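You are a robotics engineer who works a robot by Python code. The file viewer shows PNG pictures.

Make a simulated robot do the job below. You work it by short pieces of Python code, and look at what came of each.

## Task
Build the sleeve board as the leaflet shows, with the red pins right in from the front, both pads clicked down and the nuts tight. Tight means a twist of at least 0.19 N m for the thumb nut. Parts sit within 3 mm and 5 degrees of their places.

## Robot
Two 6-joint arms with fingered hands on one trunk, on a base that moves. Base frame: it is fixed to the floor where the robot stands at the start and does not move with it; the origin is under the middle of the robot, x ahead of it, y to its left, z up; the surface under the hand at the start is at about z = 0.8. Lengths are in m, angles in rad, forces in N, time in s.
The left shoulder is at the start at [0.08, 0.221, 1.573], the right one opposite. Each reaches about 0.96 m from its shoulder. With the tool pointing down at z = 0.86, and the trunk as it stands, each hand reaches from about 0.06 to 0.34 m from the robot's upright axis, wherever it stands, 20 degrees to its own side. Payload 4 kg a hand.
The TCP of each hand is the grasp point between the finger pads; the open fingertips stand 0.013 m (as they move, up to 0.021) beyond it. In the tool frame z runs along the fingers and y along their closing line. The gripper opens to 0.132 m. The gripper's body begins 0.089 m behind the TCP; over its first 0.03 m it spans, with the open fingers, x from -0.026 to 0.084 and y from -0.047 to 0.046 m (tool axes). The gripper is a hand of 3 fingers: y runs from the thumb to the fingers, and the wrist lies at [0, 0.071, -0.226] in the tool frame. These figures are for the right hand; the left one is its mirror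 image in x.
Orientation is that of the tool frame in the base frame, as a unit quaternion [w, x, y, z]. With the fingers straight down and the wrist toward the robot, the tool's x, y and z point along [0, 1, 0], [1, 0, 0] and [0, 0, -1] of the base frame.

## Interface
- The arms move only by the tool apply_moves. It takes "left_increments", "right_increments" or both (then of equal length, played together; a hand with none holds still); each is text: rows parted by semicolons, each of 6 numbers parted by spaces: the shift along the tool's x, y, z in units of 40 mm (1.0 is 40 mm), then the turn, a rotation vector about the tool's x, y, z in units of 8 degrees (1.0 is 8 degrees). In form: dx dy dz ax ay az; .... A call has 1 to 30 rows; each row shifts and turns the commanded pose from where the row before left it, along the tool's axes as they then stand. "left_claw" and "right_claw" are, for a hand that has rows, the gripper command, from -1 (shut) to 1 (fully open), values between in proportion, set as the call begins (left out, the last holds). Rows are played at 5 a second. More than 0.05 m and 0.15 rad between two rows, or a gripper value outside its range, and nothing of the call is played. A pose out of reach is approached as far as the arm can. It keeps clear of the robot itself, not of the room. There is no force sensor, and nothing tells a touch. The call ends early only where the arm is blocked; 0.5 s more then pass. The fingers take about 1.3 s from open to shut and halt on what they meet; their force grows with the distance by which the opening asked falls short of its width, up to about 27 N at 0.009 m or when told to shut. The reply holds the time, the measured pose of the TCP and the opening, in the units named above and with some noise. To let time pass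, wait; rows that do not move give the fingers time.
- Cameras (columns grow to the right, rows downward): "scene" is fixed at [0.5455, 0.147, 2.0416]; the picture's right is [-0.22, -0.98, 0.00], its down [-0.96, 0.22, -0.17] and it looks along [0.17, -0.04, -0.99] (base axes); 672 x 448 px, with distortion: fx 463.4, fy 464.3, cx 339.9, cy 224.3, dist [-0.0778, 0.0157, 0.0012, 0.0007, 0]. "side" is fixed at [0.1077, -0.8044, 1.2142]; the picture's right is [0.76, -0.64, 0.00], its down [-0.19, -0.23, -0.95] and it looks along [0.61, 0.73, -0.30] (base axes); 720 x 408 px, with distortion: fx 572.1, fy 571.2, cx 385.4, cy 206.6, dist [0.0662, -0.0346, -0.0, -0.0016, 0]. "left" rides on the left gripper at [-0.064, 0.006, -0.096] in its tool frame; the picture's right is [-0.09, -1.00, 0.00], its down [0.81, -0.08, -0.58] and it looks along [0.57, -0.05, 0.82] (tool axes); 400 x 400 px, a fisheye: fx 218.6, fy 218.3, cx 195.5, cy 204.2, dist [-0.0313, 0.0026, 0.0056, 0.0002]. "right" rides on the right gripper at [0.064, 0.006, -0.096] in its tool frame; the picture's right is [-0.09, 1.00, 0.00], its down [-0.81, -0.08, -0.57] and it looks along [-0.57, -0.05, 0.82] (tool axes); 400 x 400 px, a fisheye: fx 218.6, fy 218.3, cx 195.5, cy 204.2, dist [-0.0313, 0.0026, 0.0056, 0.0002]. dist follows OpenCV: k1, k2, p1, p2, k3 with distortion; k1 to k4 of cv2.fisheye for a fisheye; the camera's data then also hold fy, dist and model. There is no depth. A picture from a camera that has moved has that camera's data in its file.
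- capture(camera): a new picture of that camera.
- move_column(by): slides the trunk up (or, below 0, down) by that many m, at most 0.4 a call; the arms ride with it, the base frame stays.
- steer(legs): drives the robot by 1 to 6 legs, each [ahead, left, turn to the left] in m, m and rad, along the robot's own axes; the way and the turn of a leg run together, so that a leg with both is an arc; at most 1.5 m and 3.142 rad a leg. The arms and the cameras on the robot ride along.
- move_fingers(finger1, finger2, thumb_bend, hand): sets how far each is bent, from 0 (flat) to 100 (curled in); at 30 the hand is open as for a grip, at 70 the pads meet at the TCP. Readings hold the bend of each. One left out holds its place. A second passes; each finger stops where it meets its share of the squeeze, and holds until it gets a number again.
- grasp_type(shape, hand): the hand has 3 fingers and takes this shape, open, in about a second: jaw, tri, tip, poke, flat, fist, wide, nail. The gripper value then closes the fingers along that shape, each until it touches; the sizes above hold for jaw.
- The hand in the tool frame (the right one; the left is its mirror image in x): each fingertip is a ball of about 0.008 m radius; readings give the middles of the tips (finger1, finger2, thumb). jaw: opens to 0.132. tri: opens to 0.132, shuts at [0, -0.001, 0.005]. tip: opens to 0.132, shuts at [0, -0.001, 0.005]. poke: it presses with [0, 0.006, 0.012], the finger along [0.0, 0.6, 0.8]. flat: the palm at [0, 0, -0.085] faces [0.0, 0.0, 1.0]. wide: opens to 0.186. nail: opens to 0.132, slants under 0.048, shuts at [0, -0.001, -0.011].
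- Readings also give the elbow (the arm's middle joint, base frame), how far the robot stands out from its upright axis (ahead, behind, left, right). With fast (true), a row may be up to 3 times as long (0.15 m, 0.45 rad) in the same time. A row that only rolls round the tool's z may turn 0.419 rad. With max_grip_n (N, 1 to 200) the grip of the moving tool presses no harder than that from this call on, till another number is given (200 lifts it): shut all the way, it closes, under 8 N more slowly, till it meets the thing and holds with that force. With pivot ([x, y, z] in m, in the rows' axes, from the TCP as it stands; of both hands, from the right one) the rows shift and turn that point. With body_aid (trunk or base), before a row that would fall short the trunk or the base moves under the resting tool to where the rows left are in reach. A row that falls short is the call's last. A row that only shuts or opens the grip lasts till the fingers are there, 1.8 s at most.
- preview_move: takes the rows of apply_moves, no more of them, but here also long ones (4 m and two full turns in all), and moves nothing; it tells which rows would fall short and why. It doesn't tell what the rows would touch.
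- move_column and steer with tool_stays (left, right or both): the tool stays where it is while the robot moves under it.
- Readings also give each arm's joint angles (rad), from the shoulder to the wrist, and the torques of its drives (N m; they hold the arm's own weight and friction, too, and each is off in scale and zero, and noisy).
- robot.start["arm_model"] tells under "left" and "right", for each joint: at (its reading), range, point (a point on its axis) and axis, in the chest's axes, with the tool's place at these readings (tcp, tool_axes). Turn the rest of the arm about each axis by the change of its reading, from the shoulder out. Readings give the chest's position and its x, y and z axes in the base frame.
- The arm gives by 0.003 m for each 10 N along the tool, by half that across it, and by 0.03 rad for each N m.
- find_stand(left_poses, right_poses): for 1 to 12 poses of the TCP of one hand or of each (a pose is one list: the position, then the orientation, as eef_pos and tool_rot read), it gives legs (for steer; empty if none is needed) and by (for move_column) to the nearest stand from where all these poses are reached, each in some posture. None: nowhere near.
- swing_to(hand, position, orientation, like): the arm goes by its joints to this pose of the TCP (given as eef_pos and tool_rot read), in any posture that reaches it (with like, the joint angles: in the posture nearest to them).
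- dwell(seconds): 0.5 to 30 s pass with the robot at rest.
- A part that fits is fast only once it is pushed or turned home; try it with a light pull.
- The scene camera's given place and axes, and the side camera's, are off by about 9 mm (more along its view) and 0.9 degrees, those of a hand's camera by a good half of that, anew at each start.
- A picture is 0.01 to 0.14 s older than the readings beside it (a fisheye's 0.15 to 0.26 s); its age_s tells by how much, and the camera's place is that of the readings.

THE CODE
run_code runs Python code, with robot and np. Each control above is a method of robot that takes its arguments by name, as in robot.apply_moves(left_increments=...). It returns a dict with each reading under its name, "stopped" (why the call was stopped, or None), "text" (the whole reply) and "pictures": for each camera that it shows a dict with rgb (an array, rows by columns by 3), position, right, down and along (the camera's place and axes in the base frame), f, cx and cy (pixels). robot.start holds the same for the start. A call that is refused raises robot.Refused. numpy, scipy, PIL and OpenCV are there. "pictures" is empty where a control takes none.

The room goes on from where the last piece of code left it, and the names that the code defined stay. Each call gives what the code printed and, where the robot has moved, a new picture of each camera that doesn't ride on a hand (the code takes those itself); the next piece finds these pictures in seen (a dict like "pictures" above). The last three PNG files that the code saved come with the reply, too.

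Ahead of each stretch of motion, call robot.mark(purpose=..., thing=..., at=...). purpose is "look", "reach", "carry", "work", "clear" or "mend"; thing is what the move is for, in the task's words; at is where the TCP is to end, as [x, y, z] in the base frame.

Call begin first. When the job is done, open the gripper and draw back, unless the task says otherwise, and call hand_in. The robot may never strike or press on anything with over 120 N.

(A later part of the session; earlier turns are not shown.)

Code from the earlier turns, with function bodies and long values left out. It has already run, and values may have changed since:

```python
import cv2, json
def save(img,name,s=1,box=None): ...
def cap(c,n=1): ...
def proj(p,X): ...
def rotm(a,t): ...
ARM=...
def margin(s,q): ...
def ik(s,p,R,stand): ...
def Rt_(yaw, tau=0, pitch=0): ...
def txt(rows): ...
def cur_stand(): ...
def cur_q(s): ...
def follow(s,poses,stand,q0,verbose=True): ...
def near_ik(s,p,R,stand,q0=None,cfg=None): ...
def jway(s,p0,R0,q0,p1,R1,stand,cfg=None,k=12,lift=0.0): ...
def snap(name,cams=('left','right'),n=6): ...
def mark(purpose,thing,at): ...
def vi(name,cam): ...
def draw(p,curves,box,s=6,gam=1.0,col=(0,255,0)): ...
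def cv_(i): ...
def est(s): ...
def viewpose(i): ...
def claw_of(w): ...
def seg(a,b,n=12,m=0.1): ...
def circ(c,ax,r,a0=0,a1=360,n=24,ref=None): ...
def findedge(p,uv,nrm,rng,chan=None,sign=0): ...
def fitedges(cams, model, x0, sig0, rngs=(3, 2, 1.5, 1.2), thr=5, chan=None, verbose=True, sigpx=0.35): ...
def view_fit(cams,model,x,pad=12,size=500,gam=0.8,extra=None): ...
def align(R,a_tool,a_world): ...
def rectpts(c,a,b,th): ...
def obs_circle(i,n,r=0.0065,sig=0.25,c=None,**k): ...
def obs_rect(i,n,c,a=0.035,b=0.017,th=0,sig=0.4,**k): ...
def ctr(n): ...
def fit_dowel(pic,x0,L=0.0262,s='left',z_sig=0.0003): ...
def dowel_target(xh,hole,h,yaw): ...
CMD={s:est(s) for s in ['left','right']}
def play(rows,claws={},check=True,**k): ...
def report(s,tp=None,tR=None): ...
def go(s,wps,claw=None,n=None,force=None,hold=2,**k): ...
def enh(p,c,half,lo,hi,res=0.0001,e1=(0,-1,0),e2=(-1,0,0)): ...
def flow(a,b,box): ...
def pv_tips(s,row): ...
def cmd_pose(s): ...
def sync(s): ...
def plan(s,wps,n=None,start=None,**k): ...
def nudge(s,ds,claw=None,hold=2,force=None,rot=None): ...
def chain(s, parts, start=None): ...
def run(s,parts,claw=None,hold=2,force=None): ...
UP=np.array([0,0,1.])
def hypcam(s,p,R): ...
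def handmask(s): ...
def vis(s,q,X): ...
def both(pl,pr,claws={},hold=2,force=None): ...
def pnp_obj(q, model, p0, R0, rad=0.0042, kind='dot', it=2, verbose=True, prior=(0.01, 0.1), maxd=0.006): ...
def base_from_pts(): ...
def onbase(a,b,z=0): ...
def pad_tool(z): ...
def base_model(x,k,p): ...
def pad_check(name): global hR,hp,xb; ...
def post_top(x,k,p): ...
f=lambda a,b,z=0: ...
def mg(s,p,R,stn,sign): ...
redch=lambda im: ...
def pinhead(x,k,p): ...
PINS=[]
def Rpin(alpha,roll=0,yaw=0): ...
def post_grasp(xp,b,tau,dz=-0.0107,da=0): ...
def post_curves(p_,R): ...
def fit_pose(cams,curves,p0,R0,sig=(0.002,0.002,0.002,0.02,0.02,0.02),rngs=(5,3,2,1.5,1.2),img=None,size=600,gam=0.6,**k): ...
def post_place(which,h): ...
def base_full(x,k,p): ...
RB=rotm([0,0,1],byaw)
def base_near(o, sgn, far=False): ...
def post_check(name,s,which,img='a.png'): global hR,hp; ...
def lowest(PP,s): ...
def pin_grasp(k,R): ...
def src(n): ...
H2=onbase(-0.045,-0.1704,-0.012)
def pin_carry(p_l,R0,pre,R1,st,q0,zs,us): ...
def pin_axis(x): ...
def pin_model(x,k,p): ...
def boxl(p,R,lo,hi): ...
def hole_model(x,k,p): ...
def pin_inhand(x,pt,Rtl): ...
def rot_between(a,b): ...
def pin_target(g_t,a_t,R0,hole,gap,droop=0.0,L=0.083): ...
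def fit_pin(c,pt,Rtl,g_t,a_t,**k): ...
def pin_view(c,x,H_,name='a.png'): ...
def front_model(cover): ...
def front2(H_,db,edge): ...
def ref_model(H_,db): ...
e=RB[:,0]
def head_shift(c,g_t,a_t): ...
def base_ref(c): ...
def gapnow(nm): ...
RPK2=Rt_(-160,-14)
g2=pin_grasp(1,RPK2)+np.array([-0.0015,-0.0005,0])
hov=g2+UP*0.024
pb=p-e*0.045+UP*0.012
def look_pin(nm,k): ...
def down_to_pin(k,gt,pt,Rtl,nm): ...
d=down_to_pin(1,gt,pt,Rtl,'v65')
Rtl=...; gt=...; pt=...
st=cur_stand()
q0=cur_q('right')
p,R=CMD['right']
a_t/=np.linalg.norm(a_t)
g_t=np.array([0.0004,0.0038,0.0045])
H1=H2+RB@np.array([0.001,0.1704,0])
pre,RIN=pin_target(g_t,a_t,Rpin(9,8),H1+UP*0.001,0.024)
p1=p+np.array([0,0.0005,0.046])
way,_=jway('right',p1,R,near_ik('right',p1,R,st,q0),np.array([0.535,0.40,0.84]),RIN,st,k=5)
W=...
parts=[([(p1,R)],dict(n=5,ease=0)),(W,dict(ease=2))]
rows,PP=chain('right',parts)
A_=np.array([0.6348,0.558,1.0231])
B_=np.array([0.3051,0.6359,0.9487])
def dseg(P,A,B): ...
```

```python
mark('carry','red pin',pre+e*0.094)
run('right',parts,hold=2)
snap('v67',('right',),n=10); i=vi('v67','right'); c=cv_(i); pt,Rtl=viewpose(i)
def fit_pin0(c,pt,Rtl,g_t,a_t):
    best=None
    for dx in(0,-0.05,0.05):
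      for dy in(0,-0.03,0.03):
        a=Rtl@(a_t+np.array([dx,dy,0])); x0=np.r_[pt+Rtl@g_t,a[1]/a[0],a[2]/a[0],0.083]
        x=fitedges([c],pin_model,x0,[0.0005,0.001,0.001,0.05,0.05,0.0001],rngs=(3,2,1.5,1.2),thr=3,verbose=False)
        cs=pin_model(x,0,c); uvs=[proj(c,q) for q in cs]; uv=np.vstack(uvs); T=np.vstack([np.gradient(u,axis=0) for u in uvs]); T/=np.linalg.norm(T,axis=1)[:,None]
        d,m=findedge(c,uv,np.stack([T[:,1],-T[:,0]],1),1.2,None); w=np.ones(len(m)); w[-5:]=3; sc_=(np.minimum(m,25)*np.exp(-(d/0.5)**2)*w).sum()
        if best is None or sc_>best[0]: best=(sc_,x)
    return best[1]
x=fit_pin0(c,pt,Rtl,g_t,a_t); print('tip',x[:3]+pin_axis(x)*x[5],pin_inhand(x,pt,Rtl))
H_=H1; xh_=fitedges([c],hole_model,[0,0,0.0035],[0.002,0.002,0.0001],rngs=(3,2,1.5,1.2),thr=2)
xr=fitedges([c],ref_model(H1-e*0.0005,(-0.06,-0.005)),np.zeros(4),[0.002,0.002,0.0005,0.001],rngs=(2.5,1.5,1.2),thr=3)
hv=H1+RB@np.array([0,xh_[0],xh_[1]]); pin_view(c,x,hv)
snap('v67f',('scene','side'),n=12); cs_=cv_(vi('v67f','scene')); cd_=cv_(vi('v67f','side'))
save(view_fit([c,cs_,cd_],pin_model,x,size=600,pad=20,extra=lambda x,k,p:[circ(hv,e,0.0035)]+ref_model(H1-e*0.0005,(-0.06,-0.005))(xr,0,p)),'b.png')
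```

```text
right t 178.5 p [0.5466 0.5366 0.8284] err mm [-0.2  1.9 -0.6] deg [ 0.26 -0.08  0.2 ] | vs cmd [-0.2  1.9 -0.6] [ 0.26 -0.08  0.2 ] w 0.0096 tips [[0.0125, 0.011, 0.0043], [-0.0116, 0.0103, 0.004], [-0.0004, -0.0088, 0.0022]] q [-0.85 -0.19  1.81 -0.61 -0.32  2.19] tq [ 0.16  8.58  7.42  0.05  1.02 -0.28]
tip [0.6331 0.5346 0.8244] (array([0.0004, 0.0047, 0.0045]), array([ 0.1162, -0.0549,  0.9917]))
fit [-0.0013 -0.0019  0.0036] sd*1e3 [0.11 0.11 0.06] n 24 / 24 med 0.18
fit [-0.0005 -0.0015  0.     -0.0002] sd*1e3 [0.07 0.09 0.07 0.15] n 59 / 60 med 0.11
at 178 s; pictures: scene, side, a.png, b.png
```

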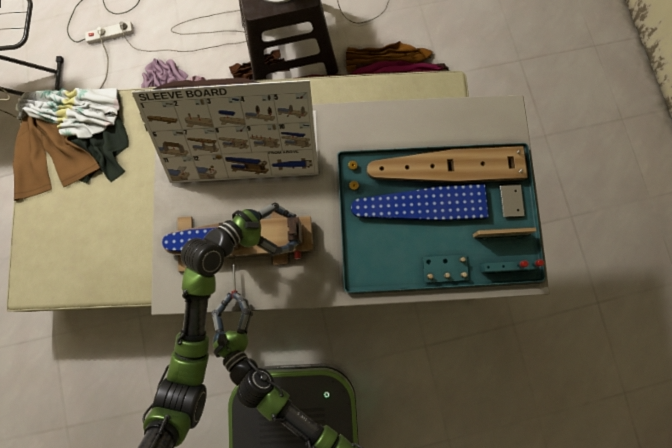

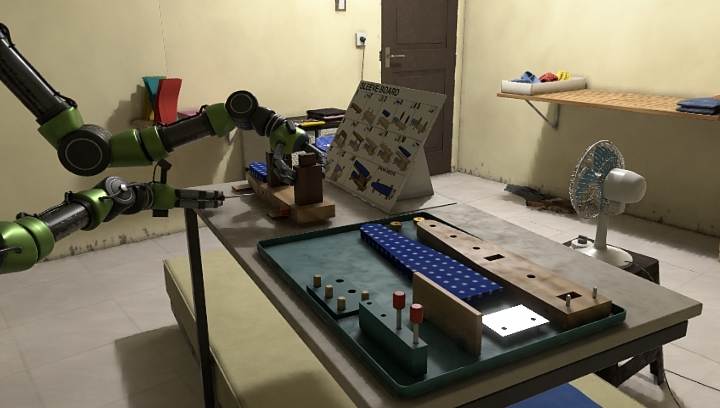

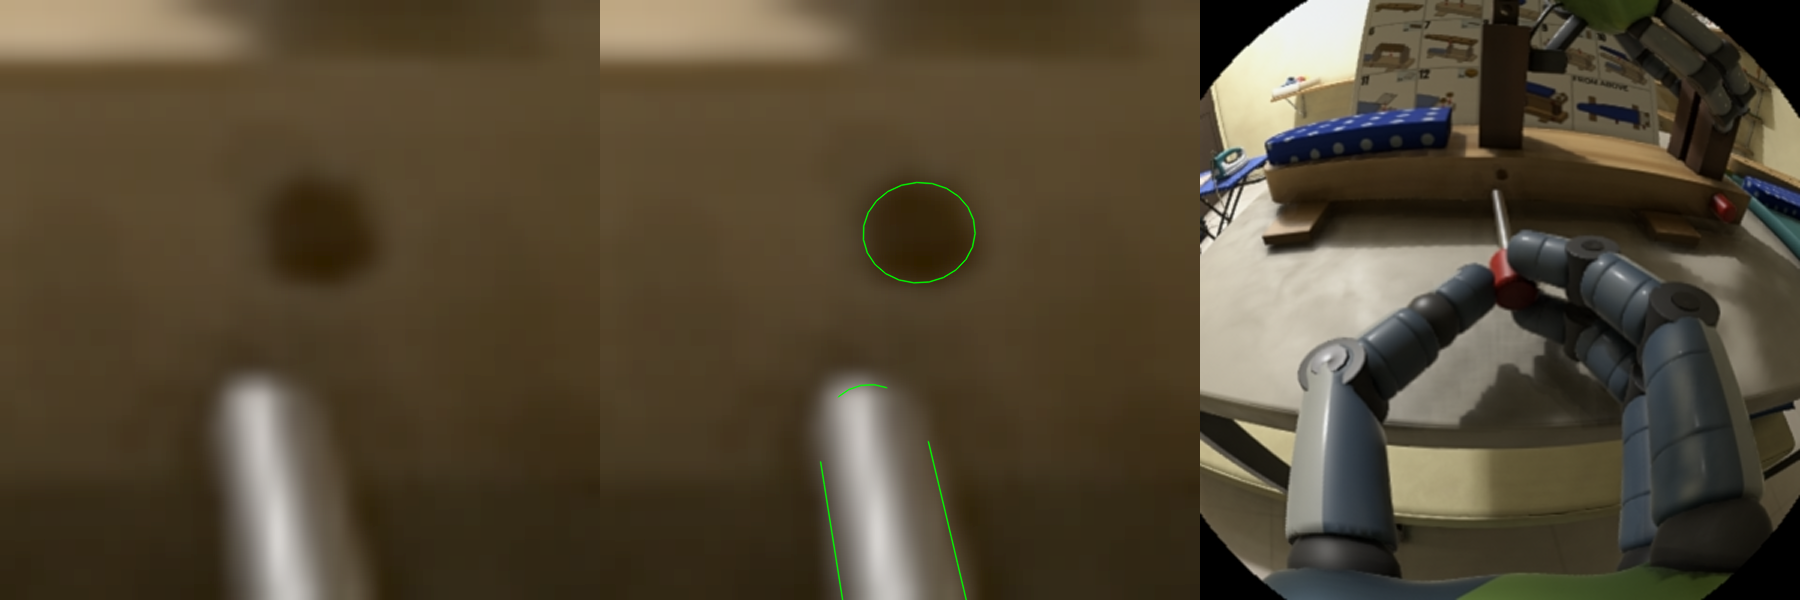

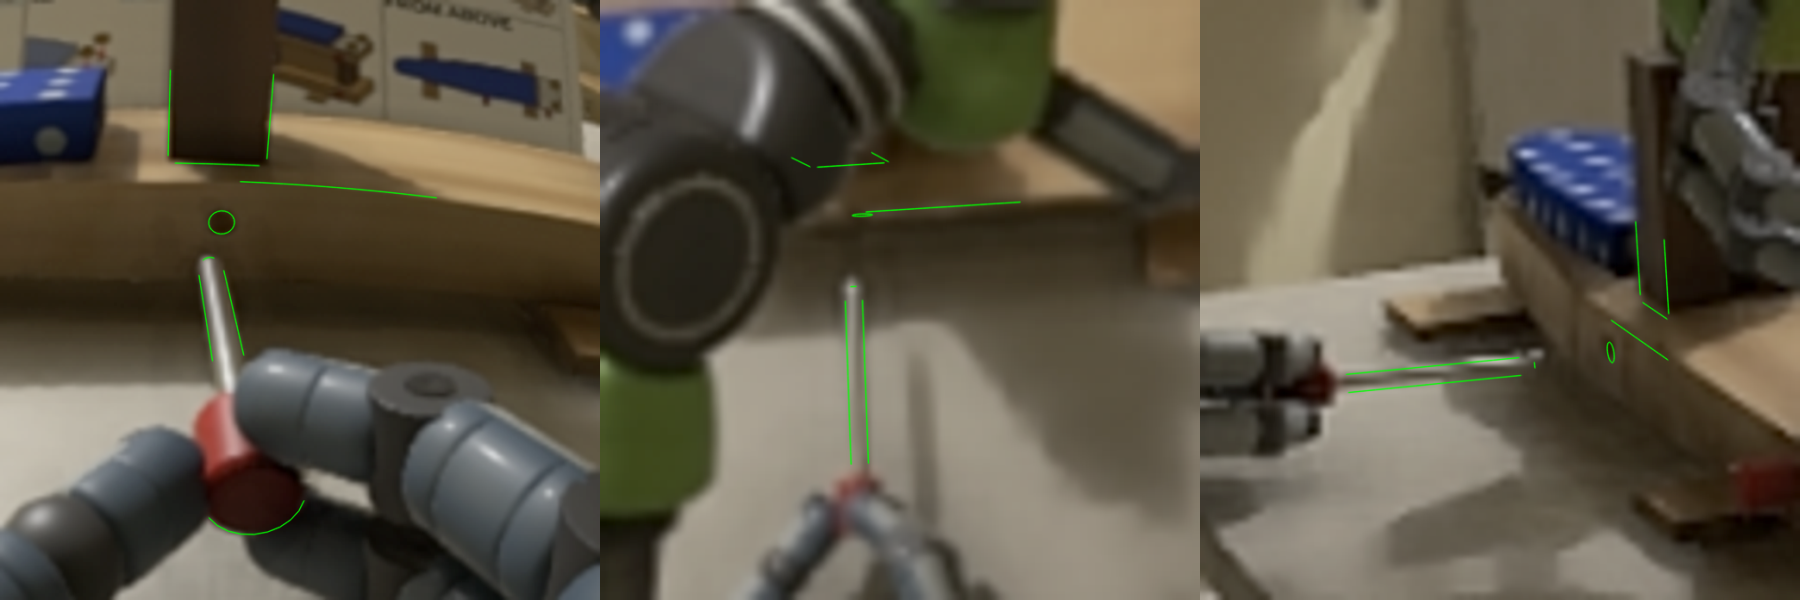

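```python
g_t,a_t=pin_inhand(x,pt,Rtl); dref=np.array([xh_[0]-xr[0],xh_[1]-xr[1]])
p1,R1=pin_target(g_t,a_t,Rtl,hv,0.0035,0.5)
pe,Re=est('right'); print('view-est',(pt-pe)*1000, 'view-cmd',(pt-CMD['right'][0])*1000)
pc,Rc=CMD['right']; tgt=p1+(pe-pt)*0.7+(pc-pe)*0.3; Rg_=R1@Rtl.T@Rc
run('right',[([(tgt,Rg_)],dict(n=4,ease=1))],hold=3)
def tip_check(nm,H_,db,dref):
    global c,pt,Rtl,x
    snap(nm,('right',),n=10); i=vi(nm,'right'); c=cv_(i); pt,Rtl=viewpose(i)
    x=fit_pin(c,pt,Rtl,g_t,a_t); print('tip',x[:3]+pin_axis(x)*x[5],pin_inhand(x,pt,Rtl))
    xr=fitedges([c],ref_model(H_-e*0.0005,db),np.zeros(4),[0.002,0.002,0.0005,0.001],rngs=(3,1.5,1.2),thr=3)
    hv=H_+RB@np.array([0,xr[0]+dref[0],xr[1]+dref[1]]); d=x[:3]+pin_axis(x)*x[5]-hv; print('tip-hole',d*1000); pin_view(c,x,hv); return d
d=tip_check('v68',H1,(-0.06,-0.005),dref)
```

```text
view-est [-0.7531  0.2098 -0.1186] view-cmd [-0.9153  2.129  -0.7346]
right t 179.9 p [0.5686 0.5336 0.8264] err mm [ 0.6 -0.3 -0.3] deg [ 0.13  0.1  -0.04] | vs cmd [ 0.6 -0.3 -0.3] [ 0.13  0.1  -0.04] w 0.0096 tips [[0.0125, 0.011, 0.0043], [-0.0116, 0.0103, 0.004], [-0.0001, -0.0098, 0.0016]] q [-0.82 -0.15  1.74 -0.72 -0.26  2.27] tq [-0.33 10.18  7.32  0.    0.82 -0.25]
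fit [ 0.5726  0.5289  0.827   0.0063 -0.0134  0.083 ] sd*1e3 [0.26 0.16 0.26 2.74 2.9  0.1 ] n 29 / 43 med 0.12
tip [0.6556 0.5294 0.8258] (array([0.0004, 0.0048, 0.0045]), array([ 0.1142, -0.0558,  0.9919]))
fit [-0.0002 -0.0003 -0.0001  0.0001] sd*1e3 [0.06 0.09 0.06 0.14] n 57 / 60 med 0.12
tip-hole [-2.5951 -1.4898 -1.5792]
at 180 s; pictures: scene, side, a.png
```

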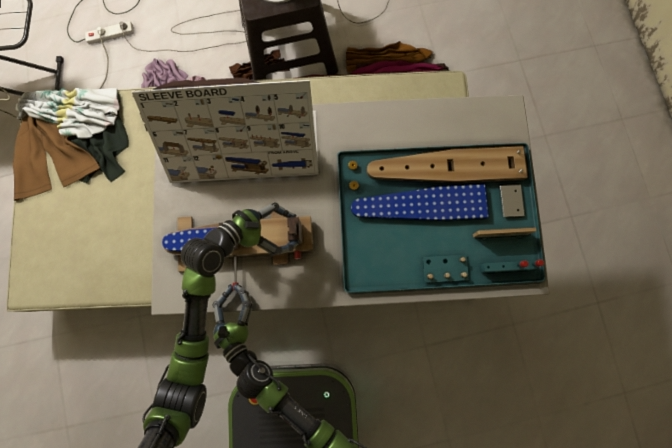

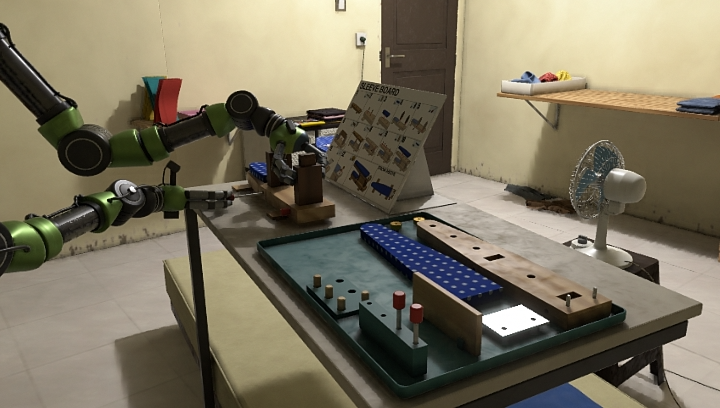

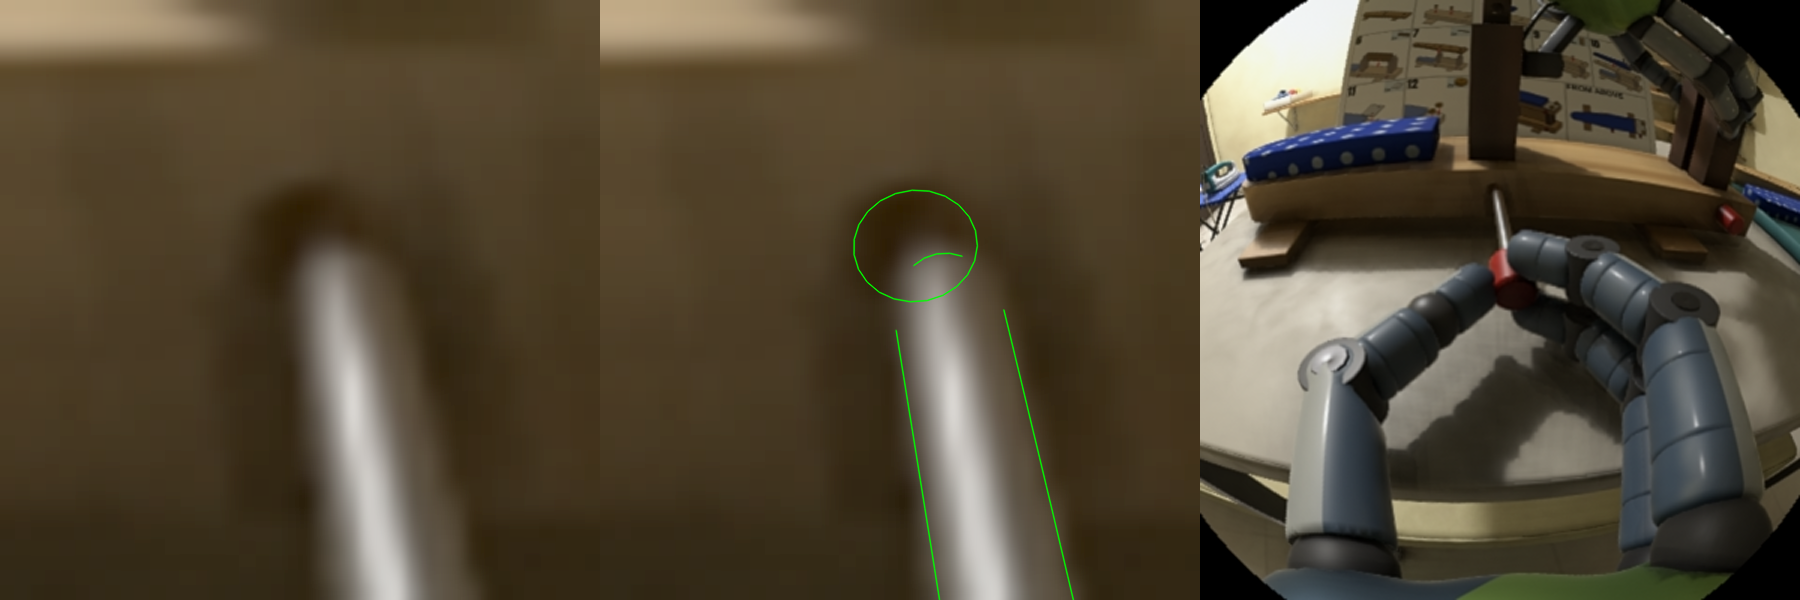

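```python
mark('work','red pin',CMD['right'][0]+e*0.073)
def pin_state():
    pe,Re=est('right'); lag=(CMD['right'][0]-pe)@e; c=cap('right',3); hs=head_shift(c,g_t,a_t); print('lag %.1f slip %.1f'%(lag*1000,hs[0]*1000)); return lag,hs[0],c
nudge('right',[np.array([0.0005,0.0015,0.0015]),e*0.001,e*0.002,e*0.003],hold=1)
lag,sl,c=pin_state()
if lag<0.002 and sl>-0.0012:
    nudge('right',[e*0.005]*4+[e*0.003]*3,hold=1,rot=(0,1.5,0)); lag,sl,c=pin_state()
save(c,'a.png',2)
```

```text
right t 181.3 p [0.5757 0.5359 0.8283]  | vs cmd [1.2 0.4 0.1] [ 0.12  0.06 -0.02] w 0.0096 tips [[0.0125, 0.011, 0.0043], [-0.0116, 0.0103, 0.004], [-0.0001, -0.0098, 0.0016]] q [-0.81 -0.13  1.73 -0.68 -0.26  2.23] tq [ 0.27 10.51  6.78 -0.08  0.9  -0.17]
lag -1.2 slip 0.0
right t 183.0 p [0.6027 0.5354 0.8283]  | vs cmd [-0.8 -0.3  0.1] [ 0.05 -0.19 -0.  ] w 0.0097 tips [[0.0125, 0.011, 0.0043], [-0.0116, 0.0103, 0.004], [-0.0001, -0.0098, 0.0016]] q [-0.75 -0.08  1.69 -0.42 -0.26  1.98] tq [ 0.25 11.34  6.18  0.38  0.78 -0.13]
lag 0.8 slip 0.0
at 183 s; pictures: scene, side, a.png
```

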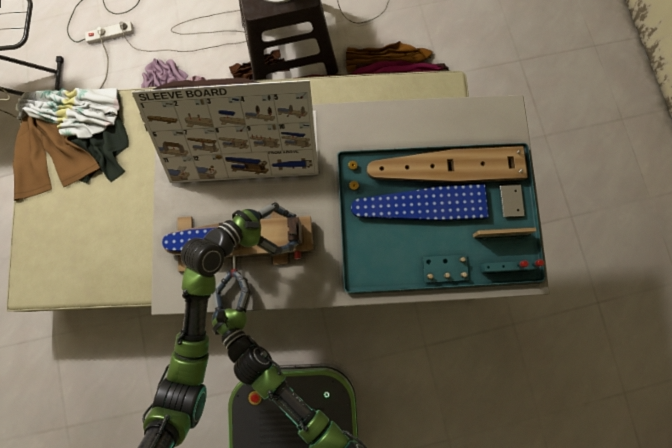

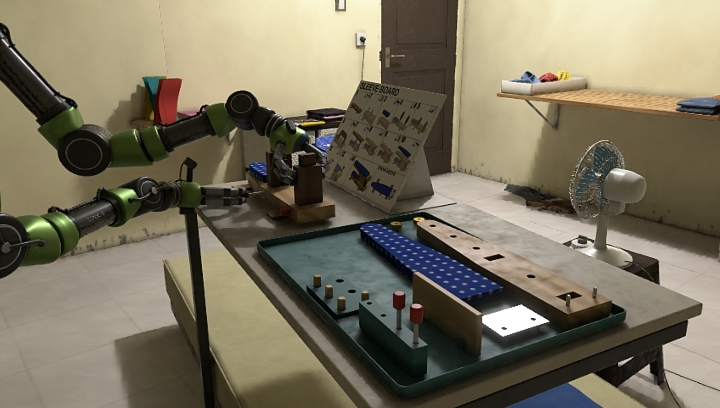

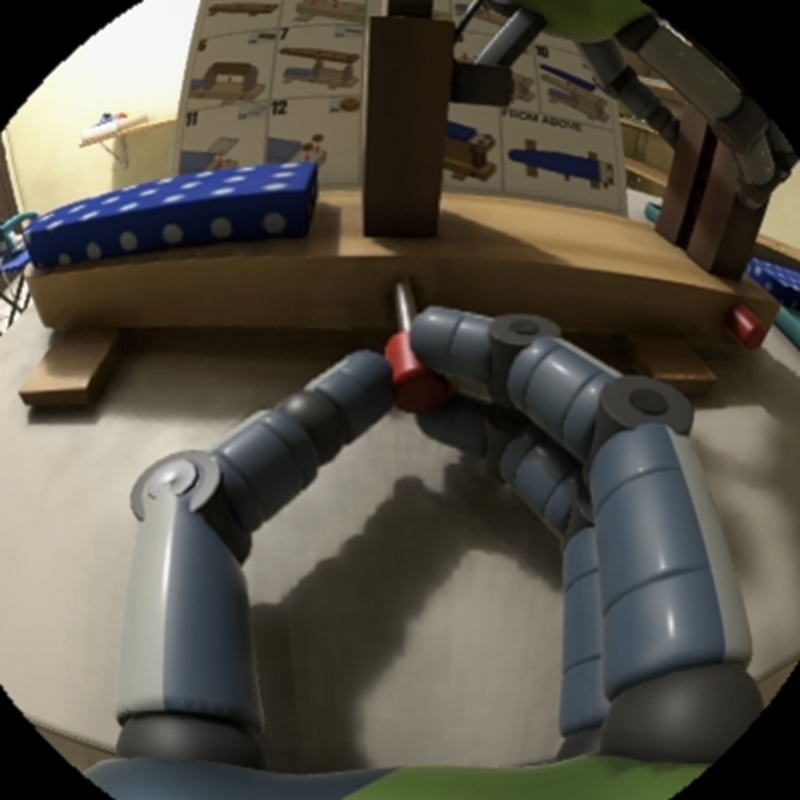

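```python
nudge('right',[e*0.004+UP*0.0001]+[e*0.005+UP*0.0001]*5,hold=0,rot=(0,5.5,0)); lag,sl,c=pin_state()
if lag<0.003 and sl>-0.0015:
    nudge('right',[e*0.005,e*0.004,e*0.003],hold=2); lag,sl,c=pin_state()
snap('v69',('right',),n=6); i=vi('v69','right'); c=cv_(i); pt,Rtl=viewpose(i)
m=lambda x,k,p:[seg(H1+RB@np.array([x[0],-0.07,0.012]),H1+RB@np.array([x[0],-0.04,0.012]),20,0),seg(H1+RB@np.array([x[0]+0.0165,-0.012,0.012]),H1+RB@np.array([x[0]+0.0165,0.012,0.012]),12,0)]
b=fitedges([c],m,[0],[0.005],rngs=(4,2,1.2),thr=3)[0]; hb=pt+Rtl@g_t+e*(0.013+sl); print('gap',((H1-hb)@e+b)*1000, est('left')[0])
save(np.hstack([draw(c,m([b],0,c),(150,110,250,210),8,0.7),cv2.resize(c['rgb'],(800,800),interpolation=cv2.INTER_CUBIC)]),'a.png')
```

```text
right t 184.8 p [0.6317 0.5341 0.83  ]  | vs cmd [-0.8 -1.9  1.2] [ 0.07 -0.4   0.  ] w 0.0091 tips [[0.0114, 0.0102, 0.0028], [-0.0116, 0.0103, 0.004], [0.0001, -0.009, 0.0037]] q [-0.68 -0.02  1.69 -0.07 -0.37  1.68] tq [ 0.64 11.38  5.8   0.62  0.21  0.14]
lag 0.8 slip 0.8
right t 185.8 p [0.6411 0.5357 0.8288]  | vs cmd [-3.4 -0.4 -0. ] [ 0.06 -0.27 -0.04] w 0.0096 tips [[0.0114, 0.0102, 0.0028], [-0.0116, 0.0103, 0.004], [0.0001, -0.009, 0.0037]] q [-0.67  0.01  1.66 -0.03 -0.37  1.65] tq [ 2.4  14.79  5.99  0.2   0.73 -0.1 ]
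lag 3.4 slip -0.3
fit [-0.0007] sd*1e3 [0.08] n 32 / 32 med 0.22
gap -0.1989636074524344 [0.7056 0.3672 0.9023]
at 186 s; pictures: scene, side, a.png
```

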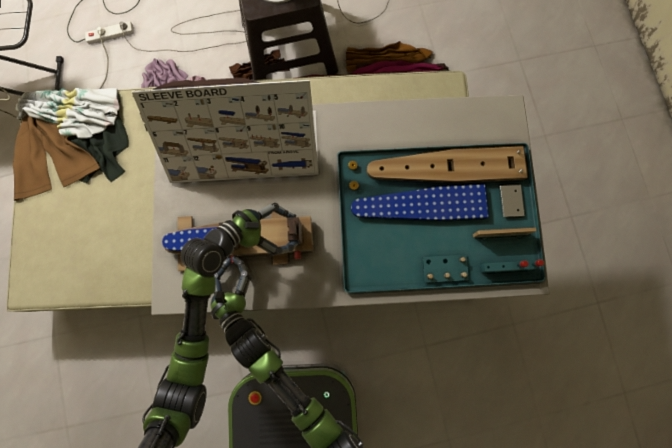

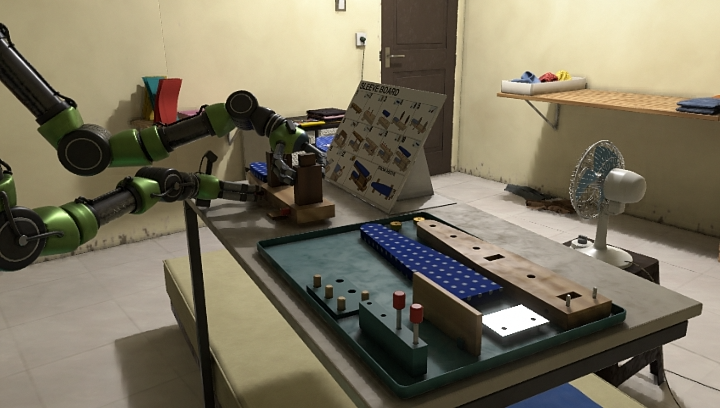

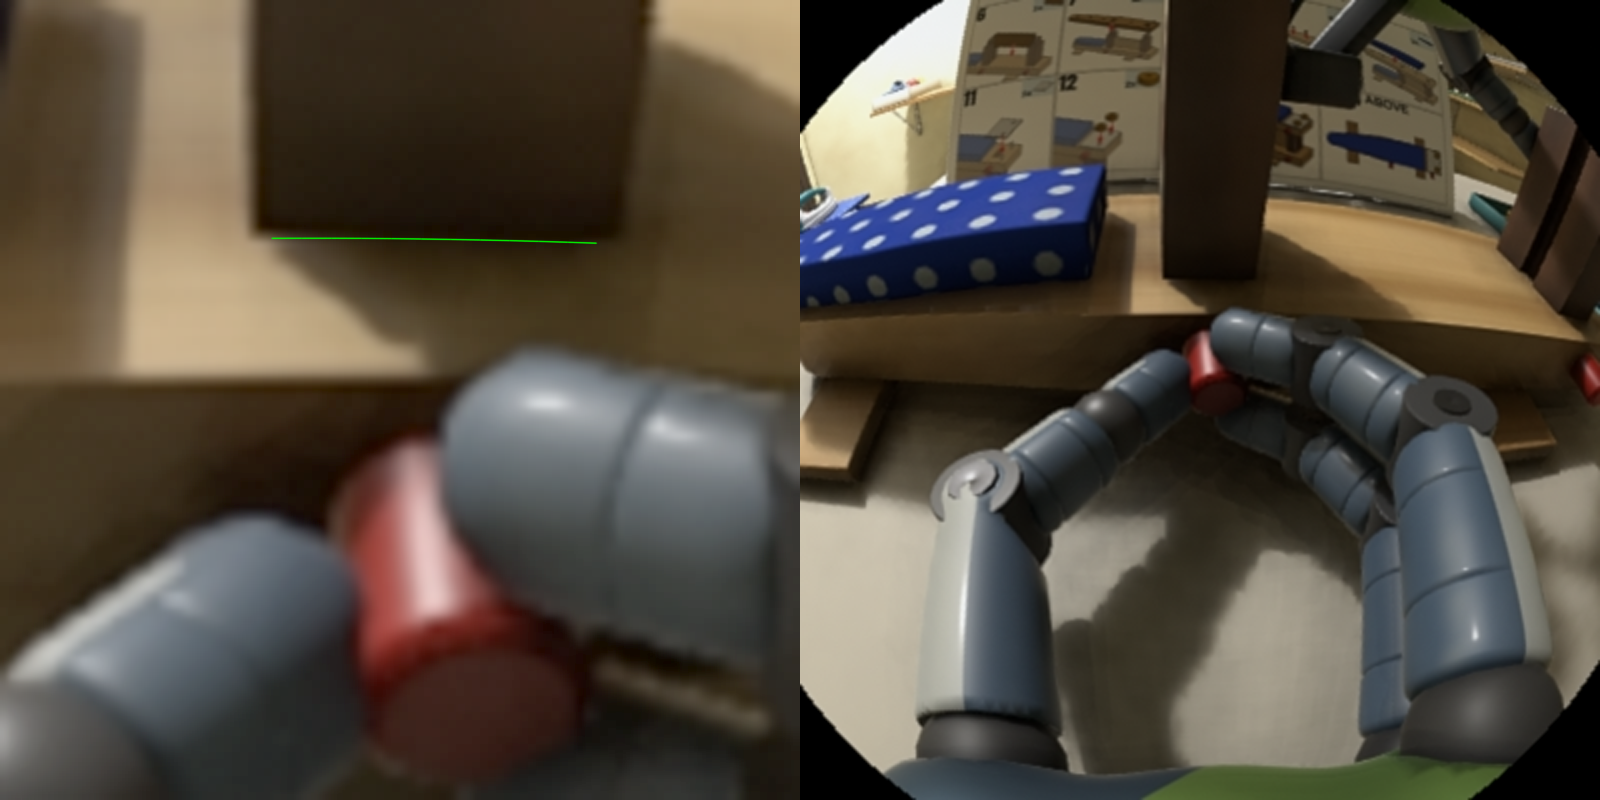

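```python
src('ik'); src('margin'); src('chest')
import itertools,time
def sol(s,p,R,st):
    so=ik(s,np.array(p,float),R,st)
    if not so: return None
    q=so[0]; return q,min(margin(s,q).min(),q[2]-0.45)
def feas(s,poses,st):
    m=9; sg=[]
    for p,R in poses:
        r=sol(s,p,R,st)
        if r is None: return -1,0
        m=min(m,r[1]); sg.append(np.sign(r[0][5]))
    if len(set(sg))>1: return -1,0
    return m,sg[0]
jobs={'panel':[(0.678,-0.18,0.875),(0.678,-0.18,0.95),(0.69,0.13,1.0),(0.7035,0.447,1.035),(0.7035,0.447,0.91)],
      'board':[(0.875,-0.06,0.825),(0.875,-0.06,0.88),(0.79,0.24,0.98),(0.7035,0.54,0.99),(0.7035,0.54,0.945)],
      'pad':[(0.77,0.02,0.818),(0.77,0.02,0.88),(0.74,0.3,0.99),(0.7035,0.58,1.0),(0.7035,0.58,0.963)],
      'plate':[(0.769,-0.23,0.815),(0.769,-0.23,0.88),(0.74,0.06,0.99),(0.7035,0.35,1.0),(0.7035,0.35,0.955)]}
t0=time.time()
for nm,P_ in jobs.items():
    out=[]
    for s in('left','right'):
        for tau in(-30,-20,-10,0,10,20,30):
            R_=Rt_(180,tau); best=[]
            for u in(0.04,0.11,0.18):
                for v in np.arange(-0.1,0.75,0.05):
                    m,sg=feas(s,[(p,R_) for p in P_],[u,v,0,1.27])
                    if m>0.05: best.append((round(m,2),u,round(v,2),int(sg)))
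            if best: best.sort(reverse=True); print(nm,s,tau,len(best),[tuple(float(z) for z in b) for b in best[:4]])
print(time.time()-t0)
```

```text
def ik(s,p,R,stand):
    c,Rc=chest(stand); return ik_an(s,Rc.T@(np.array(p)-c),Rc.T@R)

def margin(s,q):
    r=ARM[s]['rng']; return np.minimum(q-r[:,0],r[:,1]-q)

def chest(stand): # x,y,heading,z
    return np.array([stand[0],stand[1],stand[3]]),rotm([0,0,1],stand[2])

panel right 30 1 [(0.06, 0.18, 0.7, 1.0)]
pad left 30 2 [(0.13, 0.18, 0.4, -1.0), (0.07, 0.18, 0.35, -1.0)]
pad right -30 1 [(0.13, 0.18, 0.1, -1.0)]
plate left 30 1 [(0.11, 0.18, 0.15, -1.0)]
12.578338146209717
at 186 s; pictures: none, as the robot has not moved
```

```python
def panel_model(x,k,p):
    R=rotm([0,0,1],x[3]); T,L=x[4]/2,x[5]/2; f=lambda a,b,z=0:x[:3]+R@np.array([a,b,z]); cs=[]
    d=R.T@(p['position']-x[:3])
    cs+=[seg(f(s_*T,-L),f(s_*T,L),40,0.03) for s_ in(-1,1)]
    cs+=[seg(f(-T,s_*L),f(T,s_*L),4,0.25) for s_ in(-1,1)]
    if d[0]<-T: cs+=[seg(f(-T,s_*L,-0.003),f(-T,s_*L,-0.065),12,0) for s_ in(-1,1)]
    return cs
cams=[cv_(vi(n_,'right')) for n_ in('v52','v53','v64','v65')]+[cv_(vi('v55f','scene')),cv_(vi('v55f','side'))]
x0=np.array([0.678,-0.18,0.889,0,0.010,0.153])
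save(view_fit(cams[:3],panel_model,x0,size=600),'a.png'); save(view_fit(cams[3:],panel_model,x0,size=600),'b.png')
```

```text
at 186 s; pictures: a.png, b.png
```

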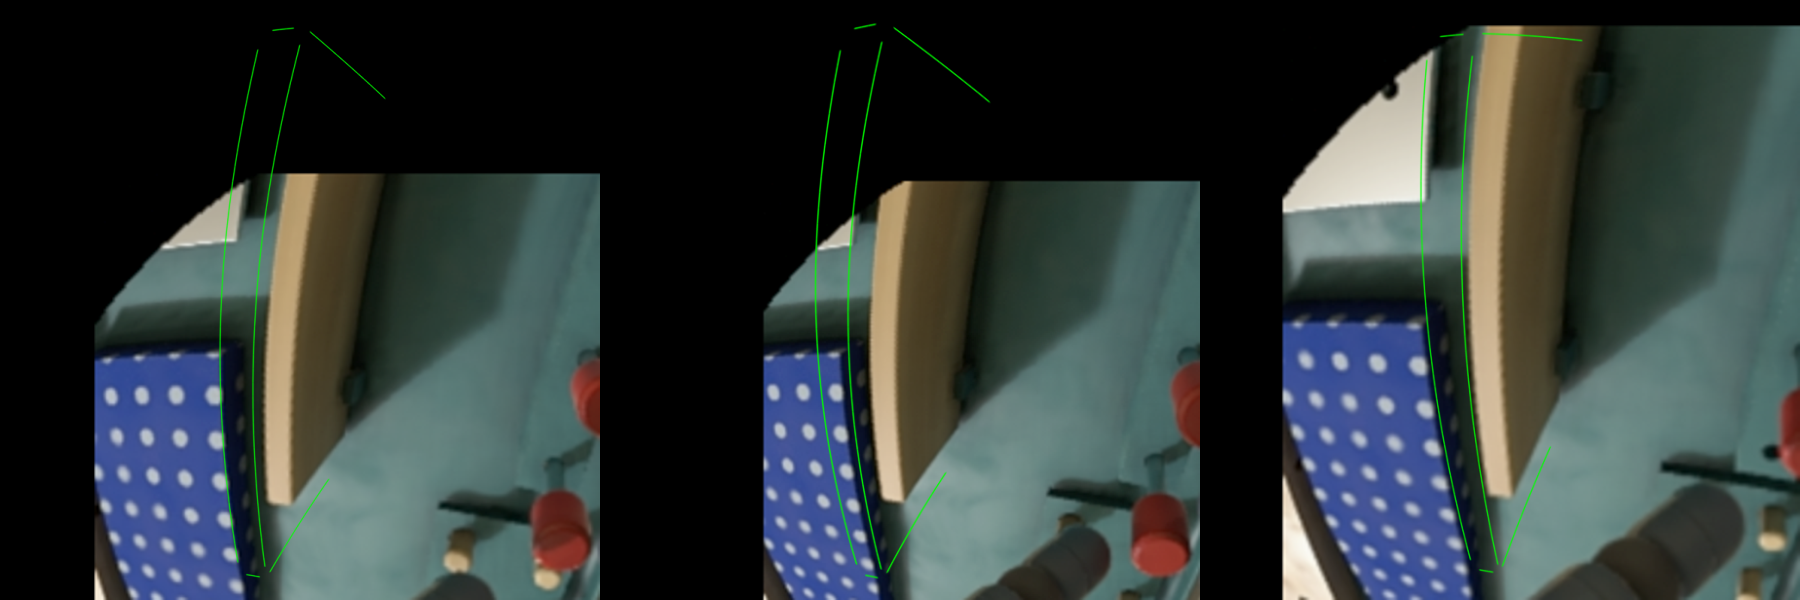

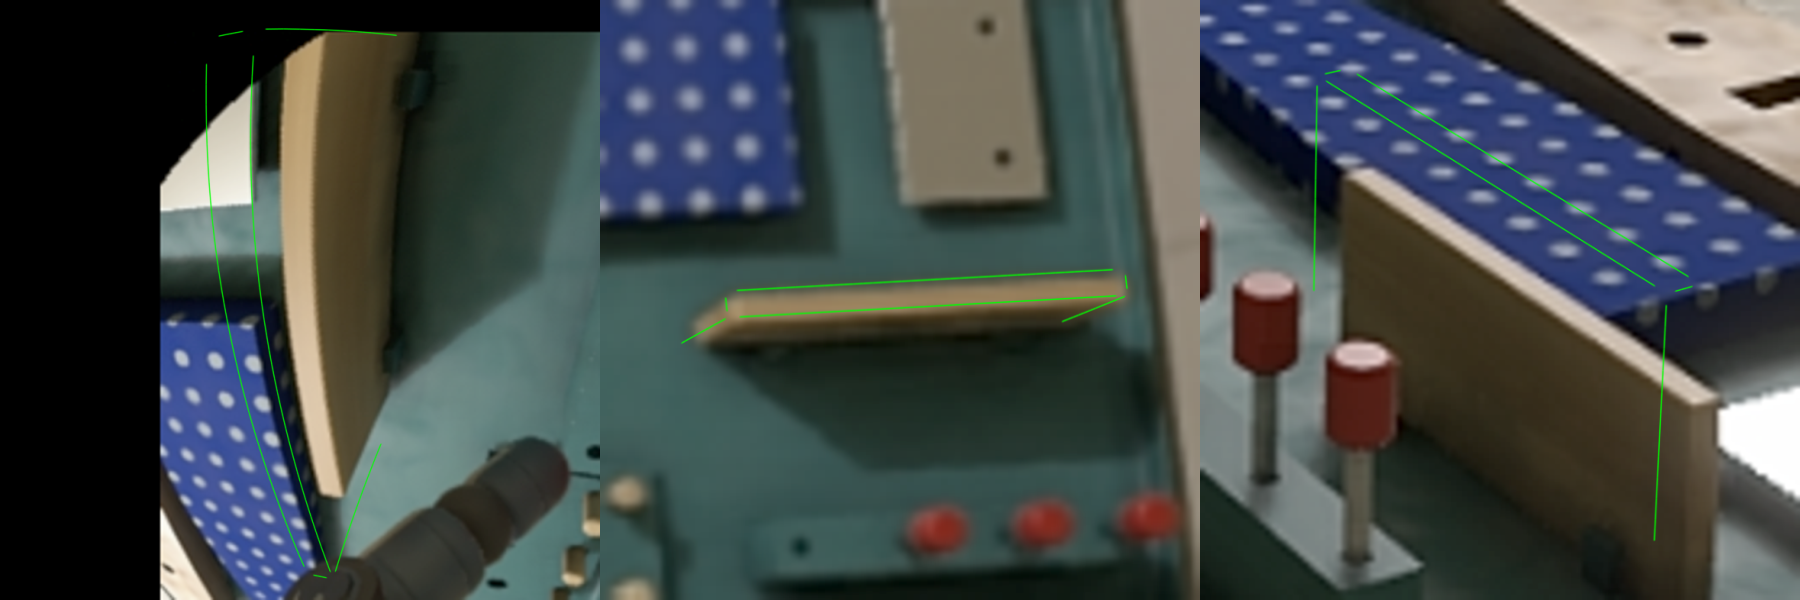

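```python
def panel_model(x,k,p):
    R=rotm([0,0,1],x[3]); T,L=x[4]/2,x[5]/2; f=lambda a,b,z=0:x[:3]+R@np.array([a,b,z]); cs=[]
    d=R.T@(p['position']-x[:3])
    cs+=[seg(f(s_*T,-L),f(s_*T,L),40,0.03) for s_ in((-1,1) if p['f']>500 or p['model']=='fisheye' else (1,))]
    cs+=[seg(f(-T,s_*L),f(T,s_*L),4,0.25) for s_ in(-1,1)]
    if p['f']>500 or p['model']=='fisheye':
        cs+=[seg(f(-T,L,-0.003),f(-T,L,-0.045),12,0),seg(f(T,-L,-0.003),f(T,-L,-0.045),12,0)]
    return cs
x0=np.array([0.679,-0.187,0.868,0,0.010,0.153])
xp=fitedges(cams,panel_model,x0,[0.004,0.004,0.005,0.02,0.001,0.002],rngs=(5,4,3,2,1.5,1.2))
save(view_fit(cams[:3],panel_model,xp,size=600),'a.png'); save(view_fit(cams[3:],panel_model,xp,size=600),'b.png')
```

```text
fit [ 0.6775 -0.1924  0.8651 -0.0057  0.0087  0.1509] sd*1e3 [0.08 0.15 0.11 0.62 0.05 0.24] n 387 / 608 med 0.23
at 186 s; pictures: a.png, b.png
```

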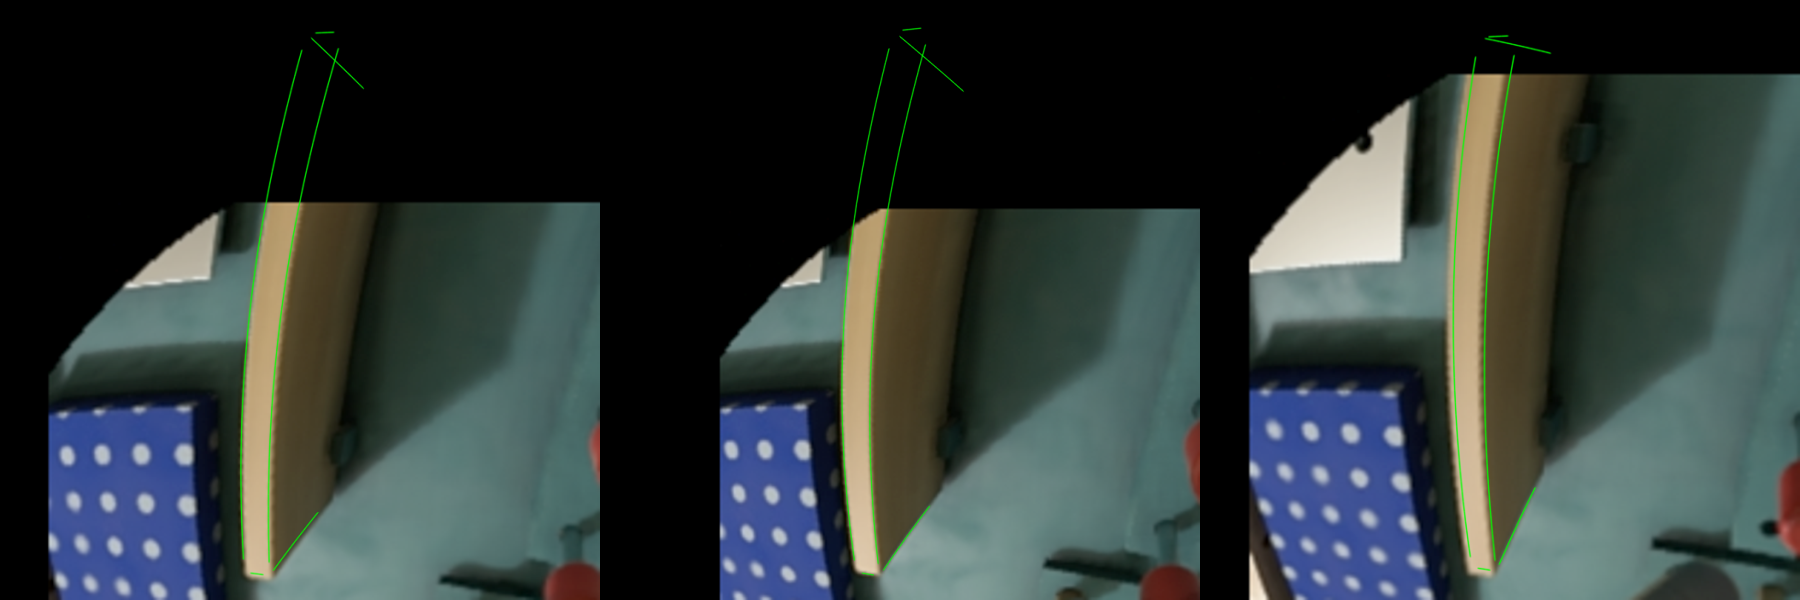

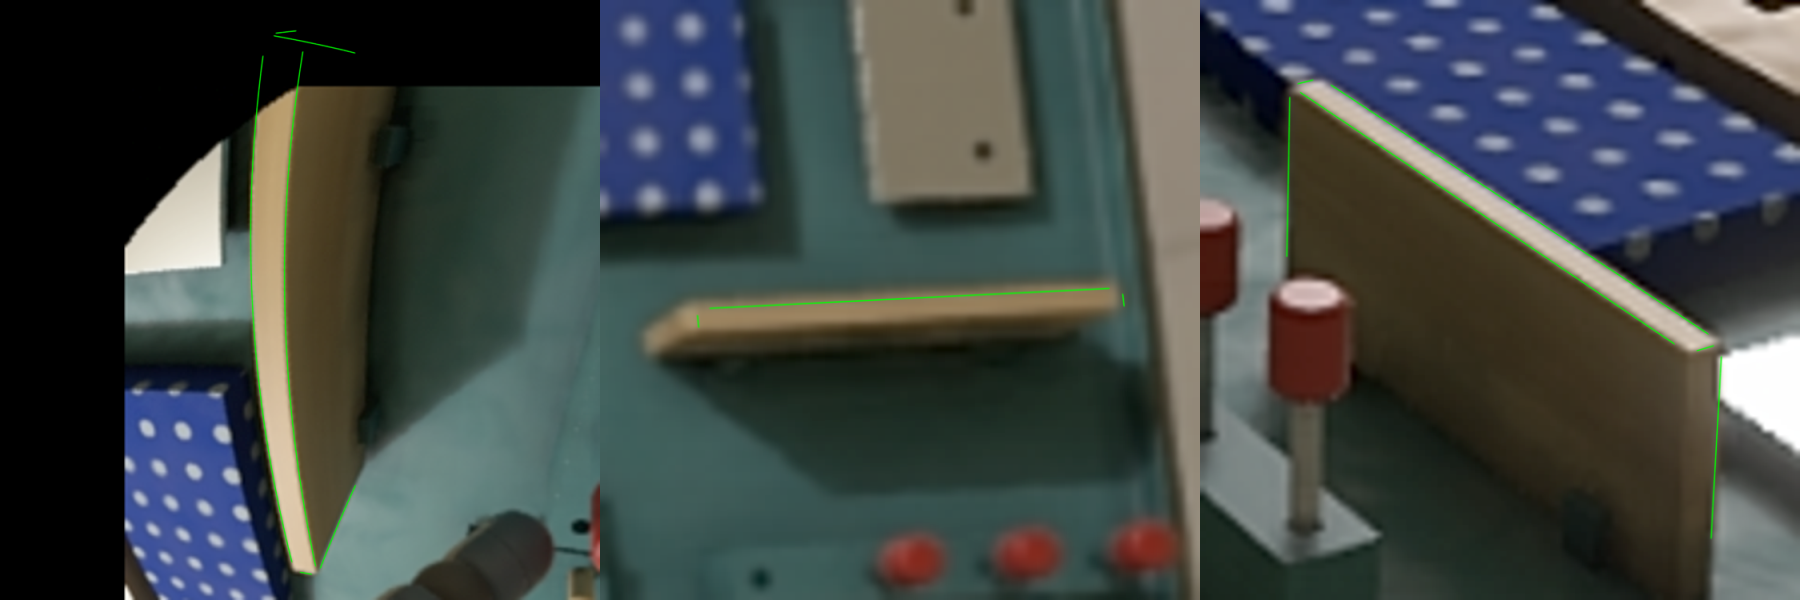

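```python
print(ARM['left']['rng'].round(2).tolist(),ARM['right']['rng'].round(2).tolist())
def scan(s,poses,us,vs,Hs,sign):
    for H in Hs:
        for u in us:
            row=[]
            for v in vs:
                m,sg=feas(s,poses,[u,v,0,H]); row.append('%5.2f'%m if sg==sign else '    .')
            print('H %.2f u %.2f'%(H,u),' '.join(row))
R0_=Rt_(180,0)
print('left j7 now',cur_q('left'))
vs=np.arange(-0.05,0.61,0.05); print('             ',' '.join('%5.2f'%v for v in vs))
for nm,P_ in (('panel pick',[(0.6775,-0.191,0.858),(0.6775,-0.191,0.93)]),('panel place',[(0.7035,0.447,1.015),(0.7035,0.447,0.893)]),('board pick',[(0.875,-0.06,0.828),(0.875,-0.06,0.90)]),('board place',[(0.7035,0.54,0.99),(0.7035,0.54,0.948)]),('pad pick',[(0.77,0.02,0.82),(0.77,0.02,0.9)]),('pad place',[(0.7035,0.58,1.0),(0.7035,0.58,0.965)])):
    print(nm); scan('left',[(p,R0_) for p in P_],(0.06,0.11,0.16),vs,(1.27,1.35),-1)
```

```text
[[-1.87, 1.87], [-1.15, 2.16], [0.03, 2.57], [-2.86, 2.86], [-2.01, 2.01], [-3.0, 3.0]] [[-1.87, 1.87], [-1.15, 2.16], [0.03, 2.57], [-2.86, 2.86], [-2.01, 2.01], [-3.0, 3.0]]
left j7 now [-0.236  0.443  1.459  0.641 -0.925 -2.621]
              -0.05  0.00  0.05  0.10  0.15  0.20  0.25  0.30  0.35  0.40  0.45  0.50  0.55  0.60
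panel pick
H 1.27 u 0.06  0.42  0.50  0.38     .     .     .     .     .     .     .     .     .     .     .
H 1.27 u 0.11  0.40  0.44  0.50  0.35     .     .     .     .     .     .     .     .     .     .
H 1.27 u 0.16  0.32  0.35  0.40  0.47  0.25     .     .     .     .     .     .     .     .     .
H 1.35 u 0.06  0.49  0.43  0.06     .     .     .     .     .     .     .     .     .     .     .
H 1.35 u 0.11  0.50  0.59  0.43  0.01     .     .     .     .     .     .     .     .     .     .
H 1.35 u 0.16  0.49  0.52  0.56  0.38     .     .     .     .     .     .     .     .     .     .
panel place
H 1.27 u 0.06     .     .     .     .     .     . -0.11 -0.05  0.02  0.09  0.15  0.22  0.30  0.37
H 1.27 u 0.11     .     .     .     .     .     . -0.11 -0.05  0.02  0.08  0.15  0.22  0.26  0.30
H 1.27 u 0.16     .     .     .     .     .     . -0.11 -0.05  0.02  0.08  0.10  0.13  0.17  0.21
H 1.35 u 0.06     .     .     .     .     .     . -0.10 -0.03  0.05  0.12  0.20  0.27  0.35  0.43
H 1.35 u 0.11     .     .     .     .     .     . -0.10 -0.02  0.05  0.13  0.21  0.28  0.36  0.44
H 1.35 u 0.16     .     .     .     .     .     . -0.10 -0.02  0.06  0.14  0.22  0.29  0.33  0.36
board pick
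H 1.27 u 0.06     .     .     .     .     .     .     .     .     .     .     .     .     .     .
H 1.27 u 0.11  0.23  0.03     .     .     .     .     .     .     .     .     .     .     .     .
H 1.27 u 0.16  0.22  0.31  0.31 -0.10     .     .     .     .     .     .     .     .     .     .
H 1.35 u 0.06     .     .     .     .     .     .     .     .     .     .     .     .     .     .
H 1.35 u 0.11     .     .     .     .     .     .     .     .     .     .     .     .     .     .
H 1.35 u 0.16  0.28  0.23     .     .     .     .     .     .     .     .     .     .     .     .
board place
H 1.27 u 0.06     .     .     .     .     .     .     .     . -0.10 -0.03  0.04  0.11  0.18  0.25
H 1.27 u 0.11     .     .     .     .     .     .     .     . -0.10 -0.03  0.04  0.11  0.18  0.25
H 1.27 u 0.16     .     .     .     .     .     .     .     . -0.10 -0.03  0.04  0.11  0.16  0.19
H 1.35 u 0.06     .     .     .     .     .     .     .     . -0.09 -0.01  0.07  0.14  0.22  0.30
H 1.35 u 0.11     .     .     .     .     .     .     .     . -0.09 -0.01  0.08  0.15  0.23  0.31
H 1.35 u 0.16     .     .     .     .     .     .     .     . -0.08  0.00  0.09  0.17  0.25  0.33
pad pick
H 1.27 u 0.06  0.10  0.18  0.26  0.34  0.22     .     .     .     .     .     .     .     .     .
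H 1.27 u 0.11  0.10  0.18  0.26  0.34  0.42  0.35 -0.18     .     .     .     .     .     .     .
H 1.27 u 0.16  0.11  0.19  0.27  0.35  0.43  0.51  0.39 -0.12     .     .     .     .     .     .
H 1.35 u 0.06  0.13  0.22  0.31  0.12     .     .     .     .     .     .     .     .     .     .
H 1.35 u 0.11  0.14  0.23  0.32  0.41  0.31 -0.17     .     .     .     .     .     .     .     .
H 1.35 u 0.16  0.15  0.24  0.33  0.42  0.50  0.39 -0.00     .     .     .     .     .     .     .
pad place
H 1.27 u 0.06     .     .     .     .     .     .     .     .     . -0.09 -0.02  0.05  0.12  0.18
H 1.27 u 0.11     .     .     .     .     .     .     .     .     . -0.09 -0.02  0.05  0.12  0.19
H 1.27 u 0.16     .     .     .     .     .     .     .     .     . -0.08 -0.02  0.05  0.12  0.14
H 1.35 u 0.06     .     .     .     .     .     .     .     .     . -0.08  0.00  0.08  0.16  0.23
H 1.35 u 0.11     .     .     .     .     .     .     .     .     . -0.07  0.01  0.09  0.16  0.24
H 1.35 u 0.16     .     .     .     .     .     .     .     .     . -0.07  0.02  0.10  0.18  0.26
at 186 s; pictures: none, as the robot has not moved
```

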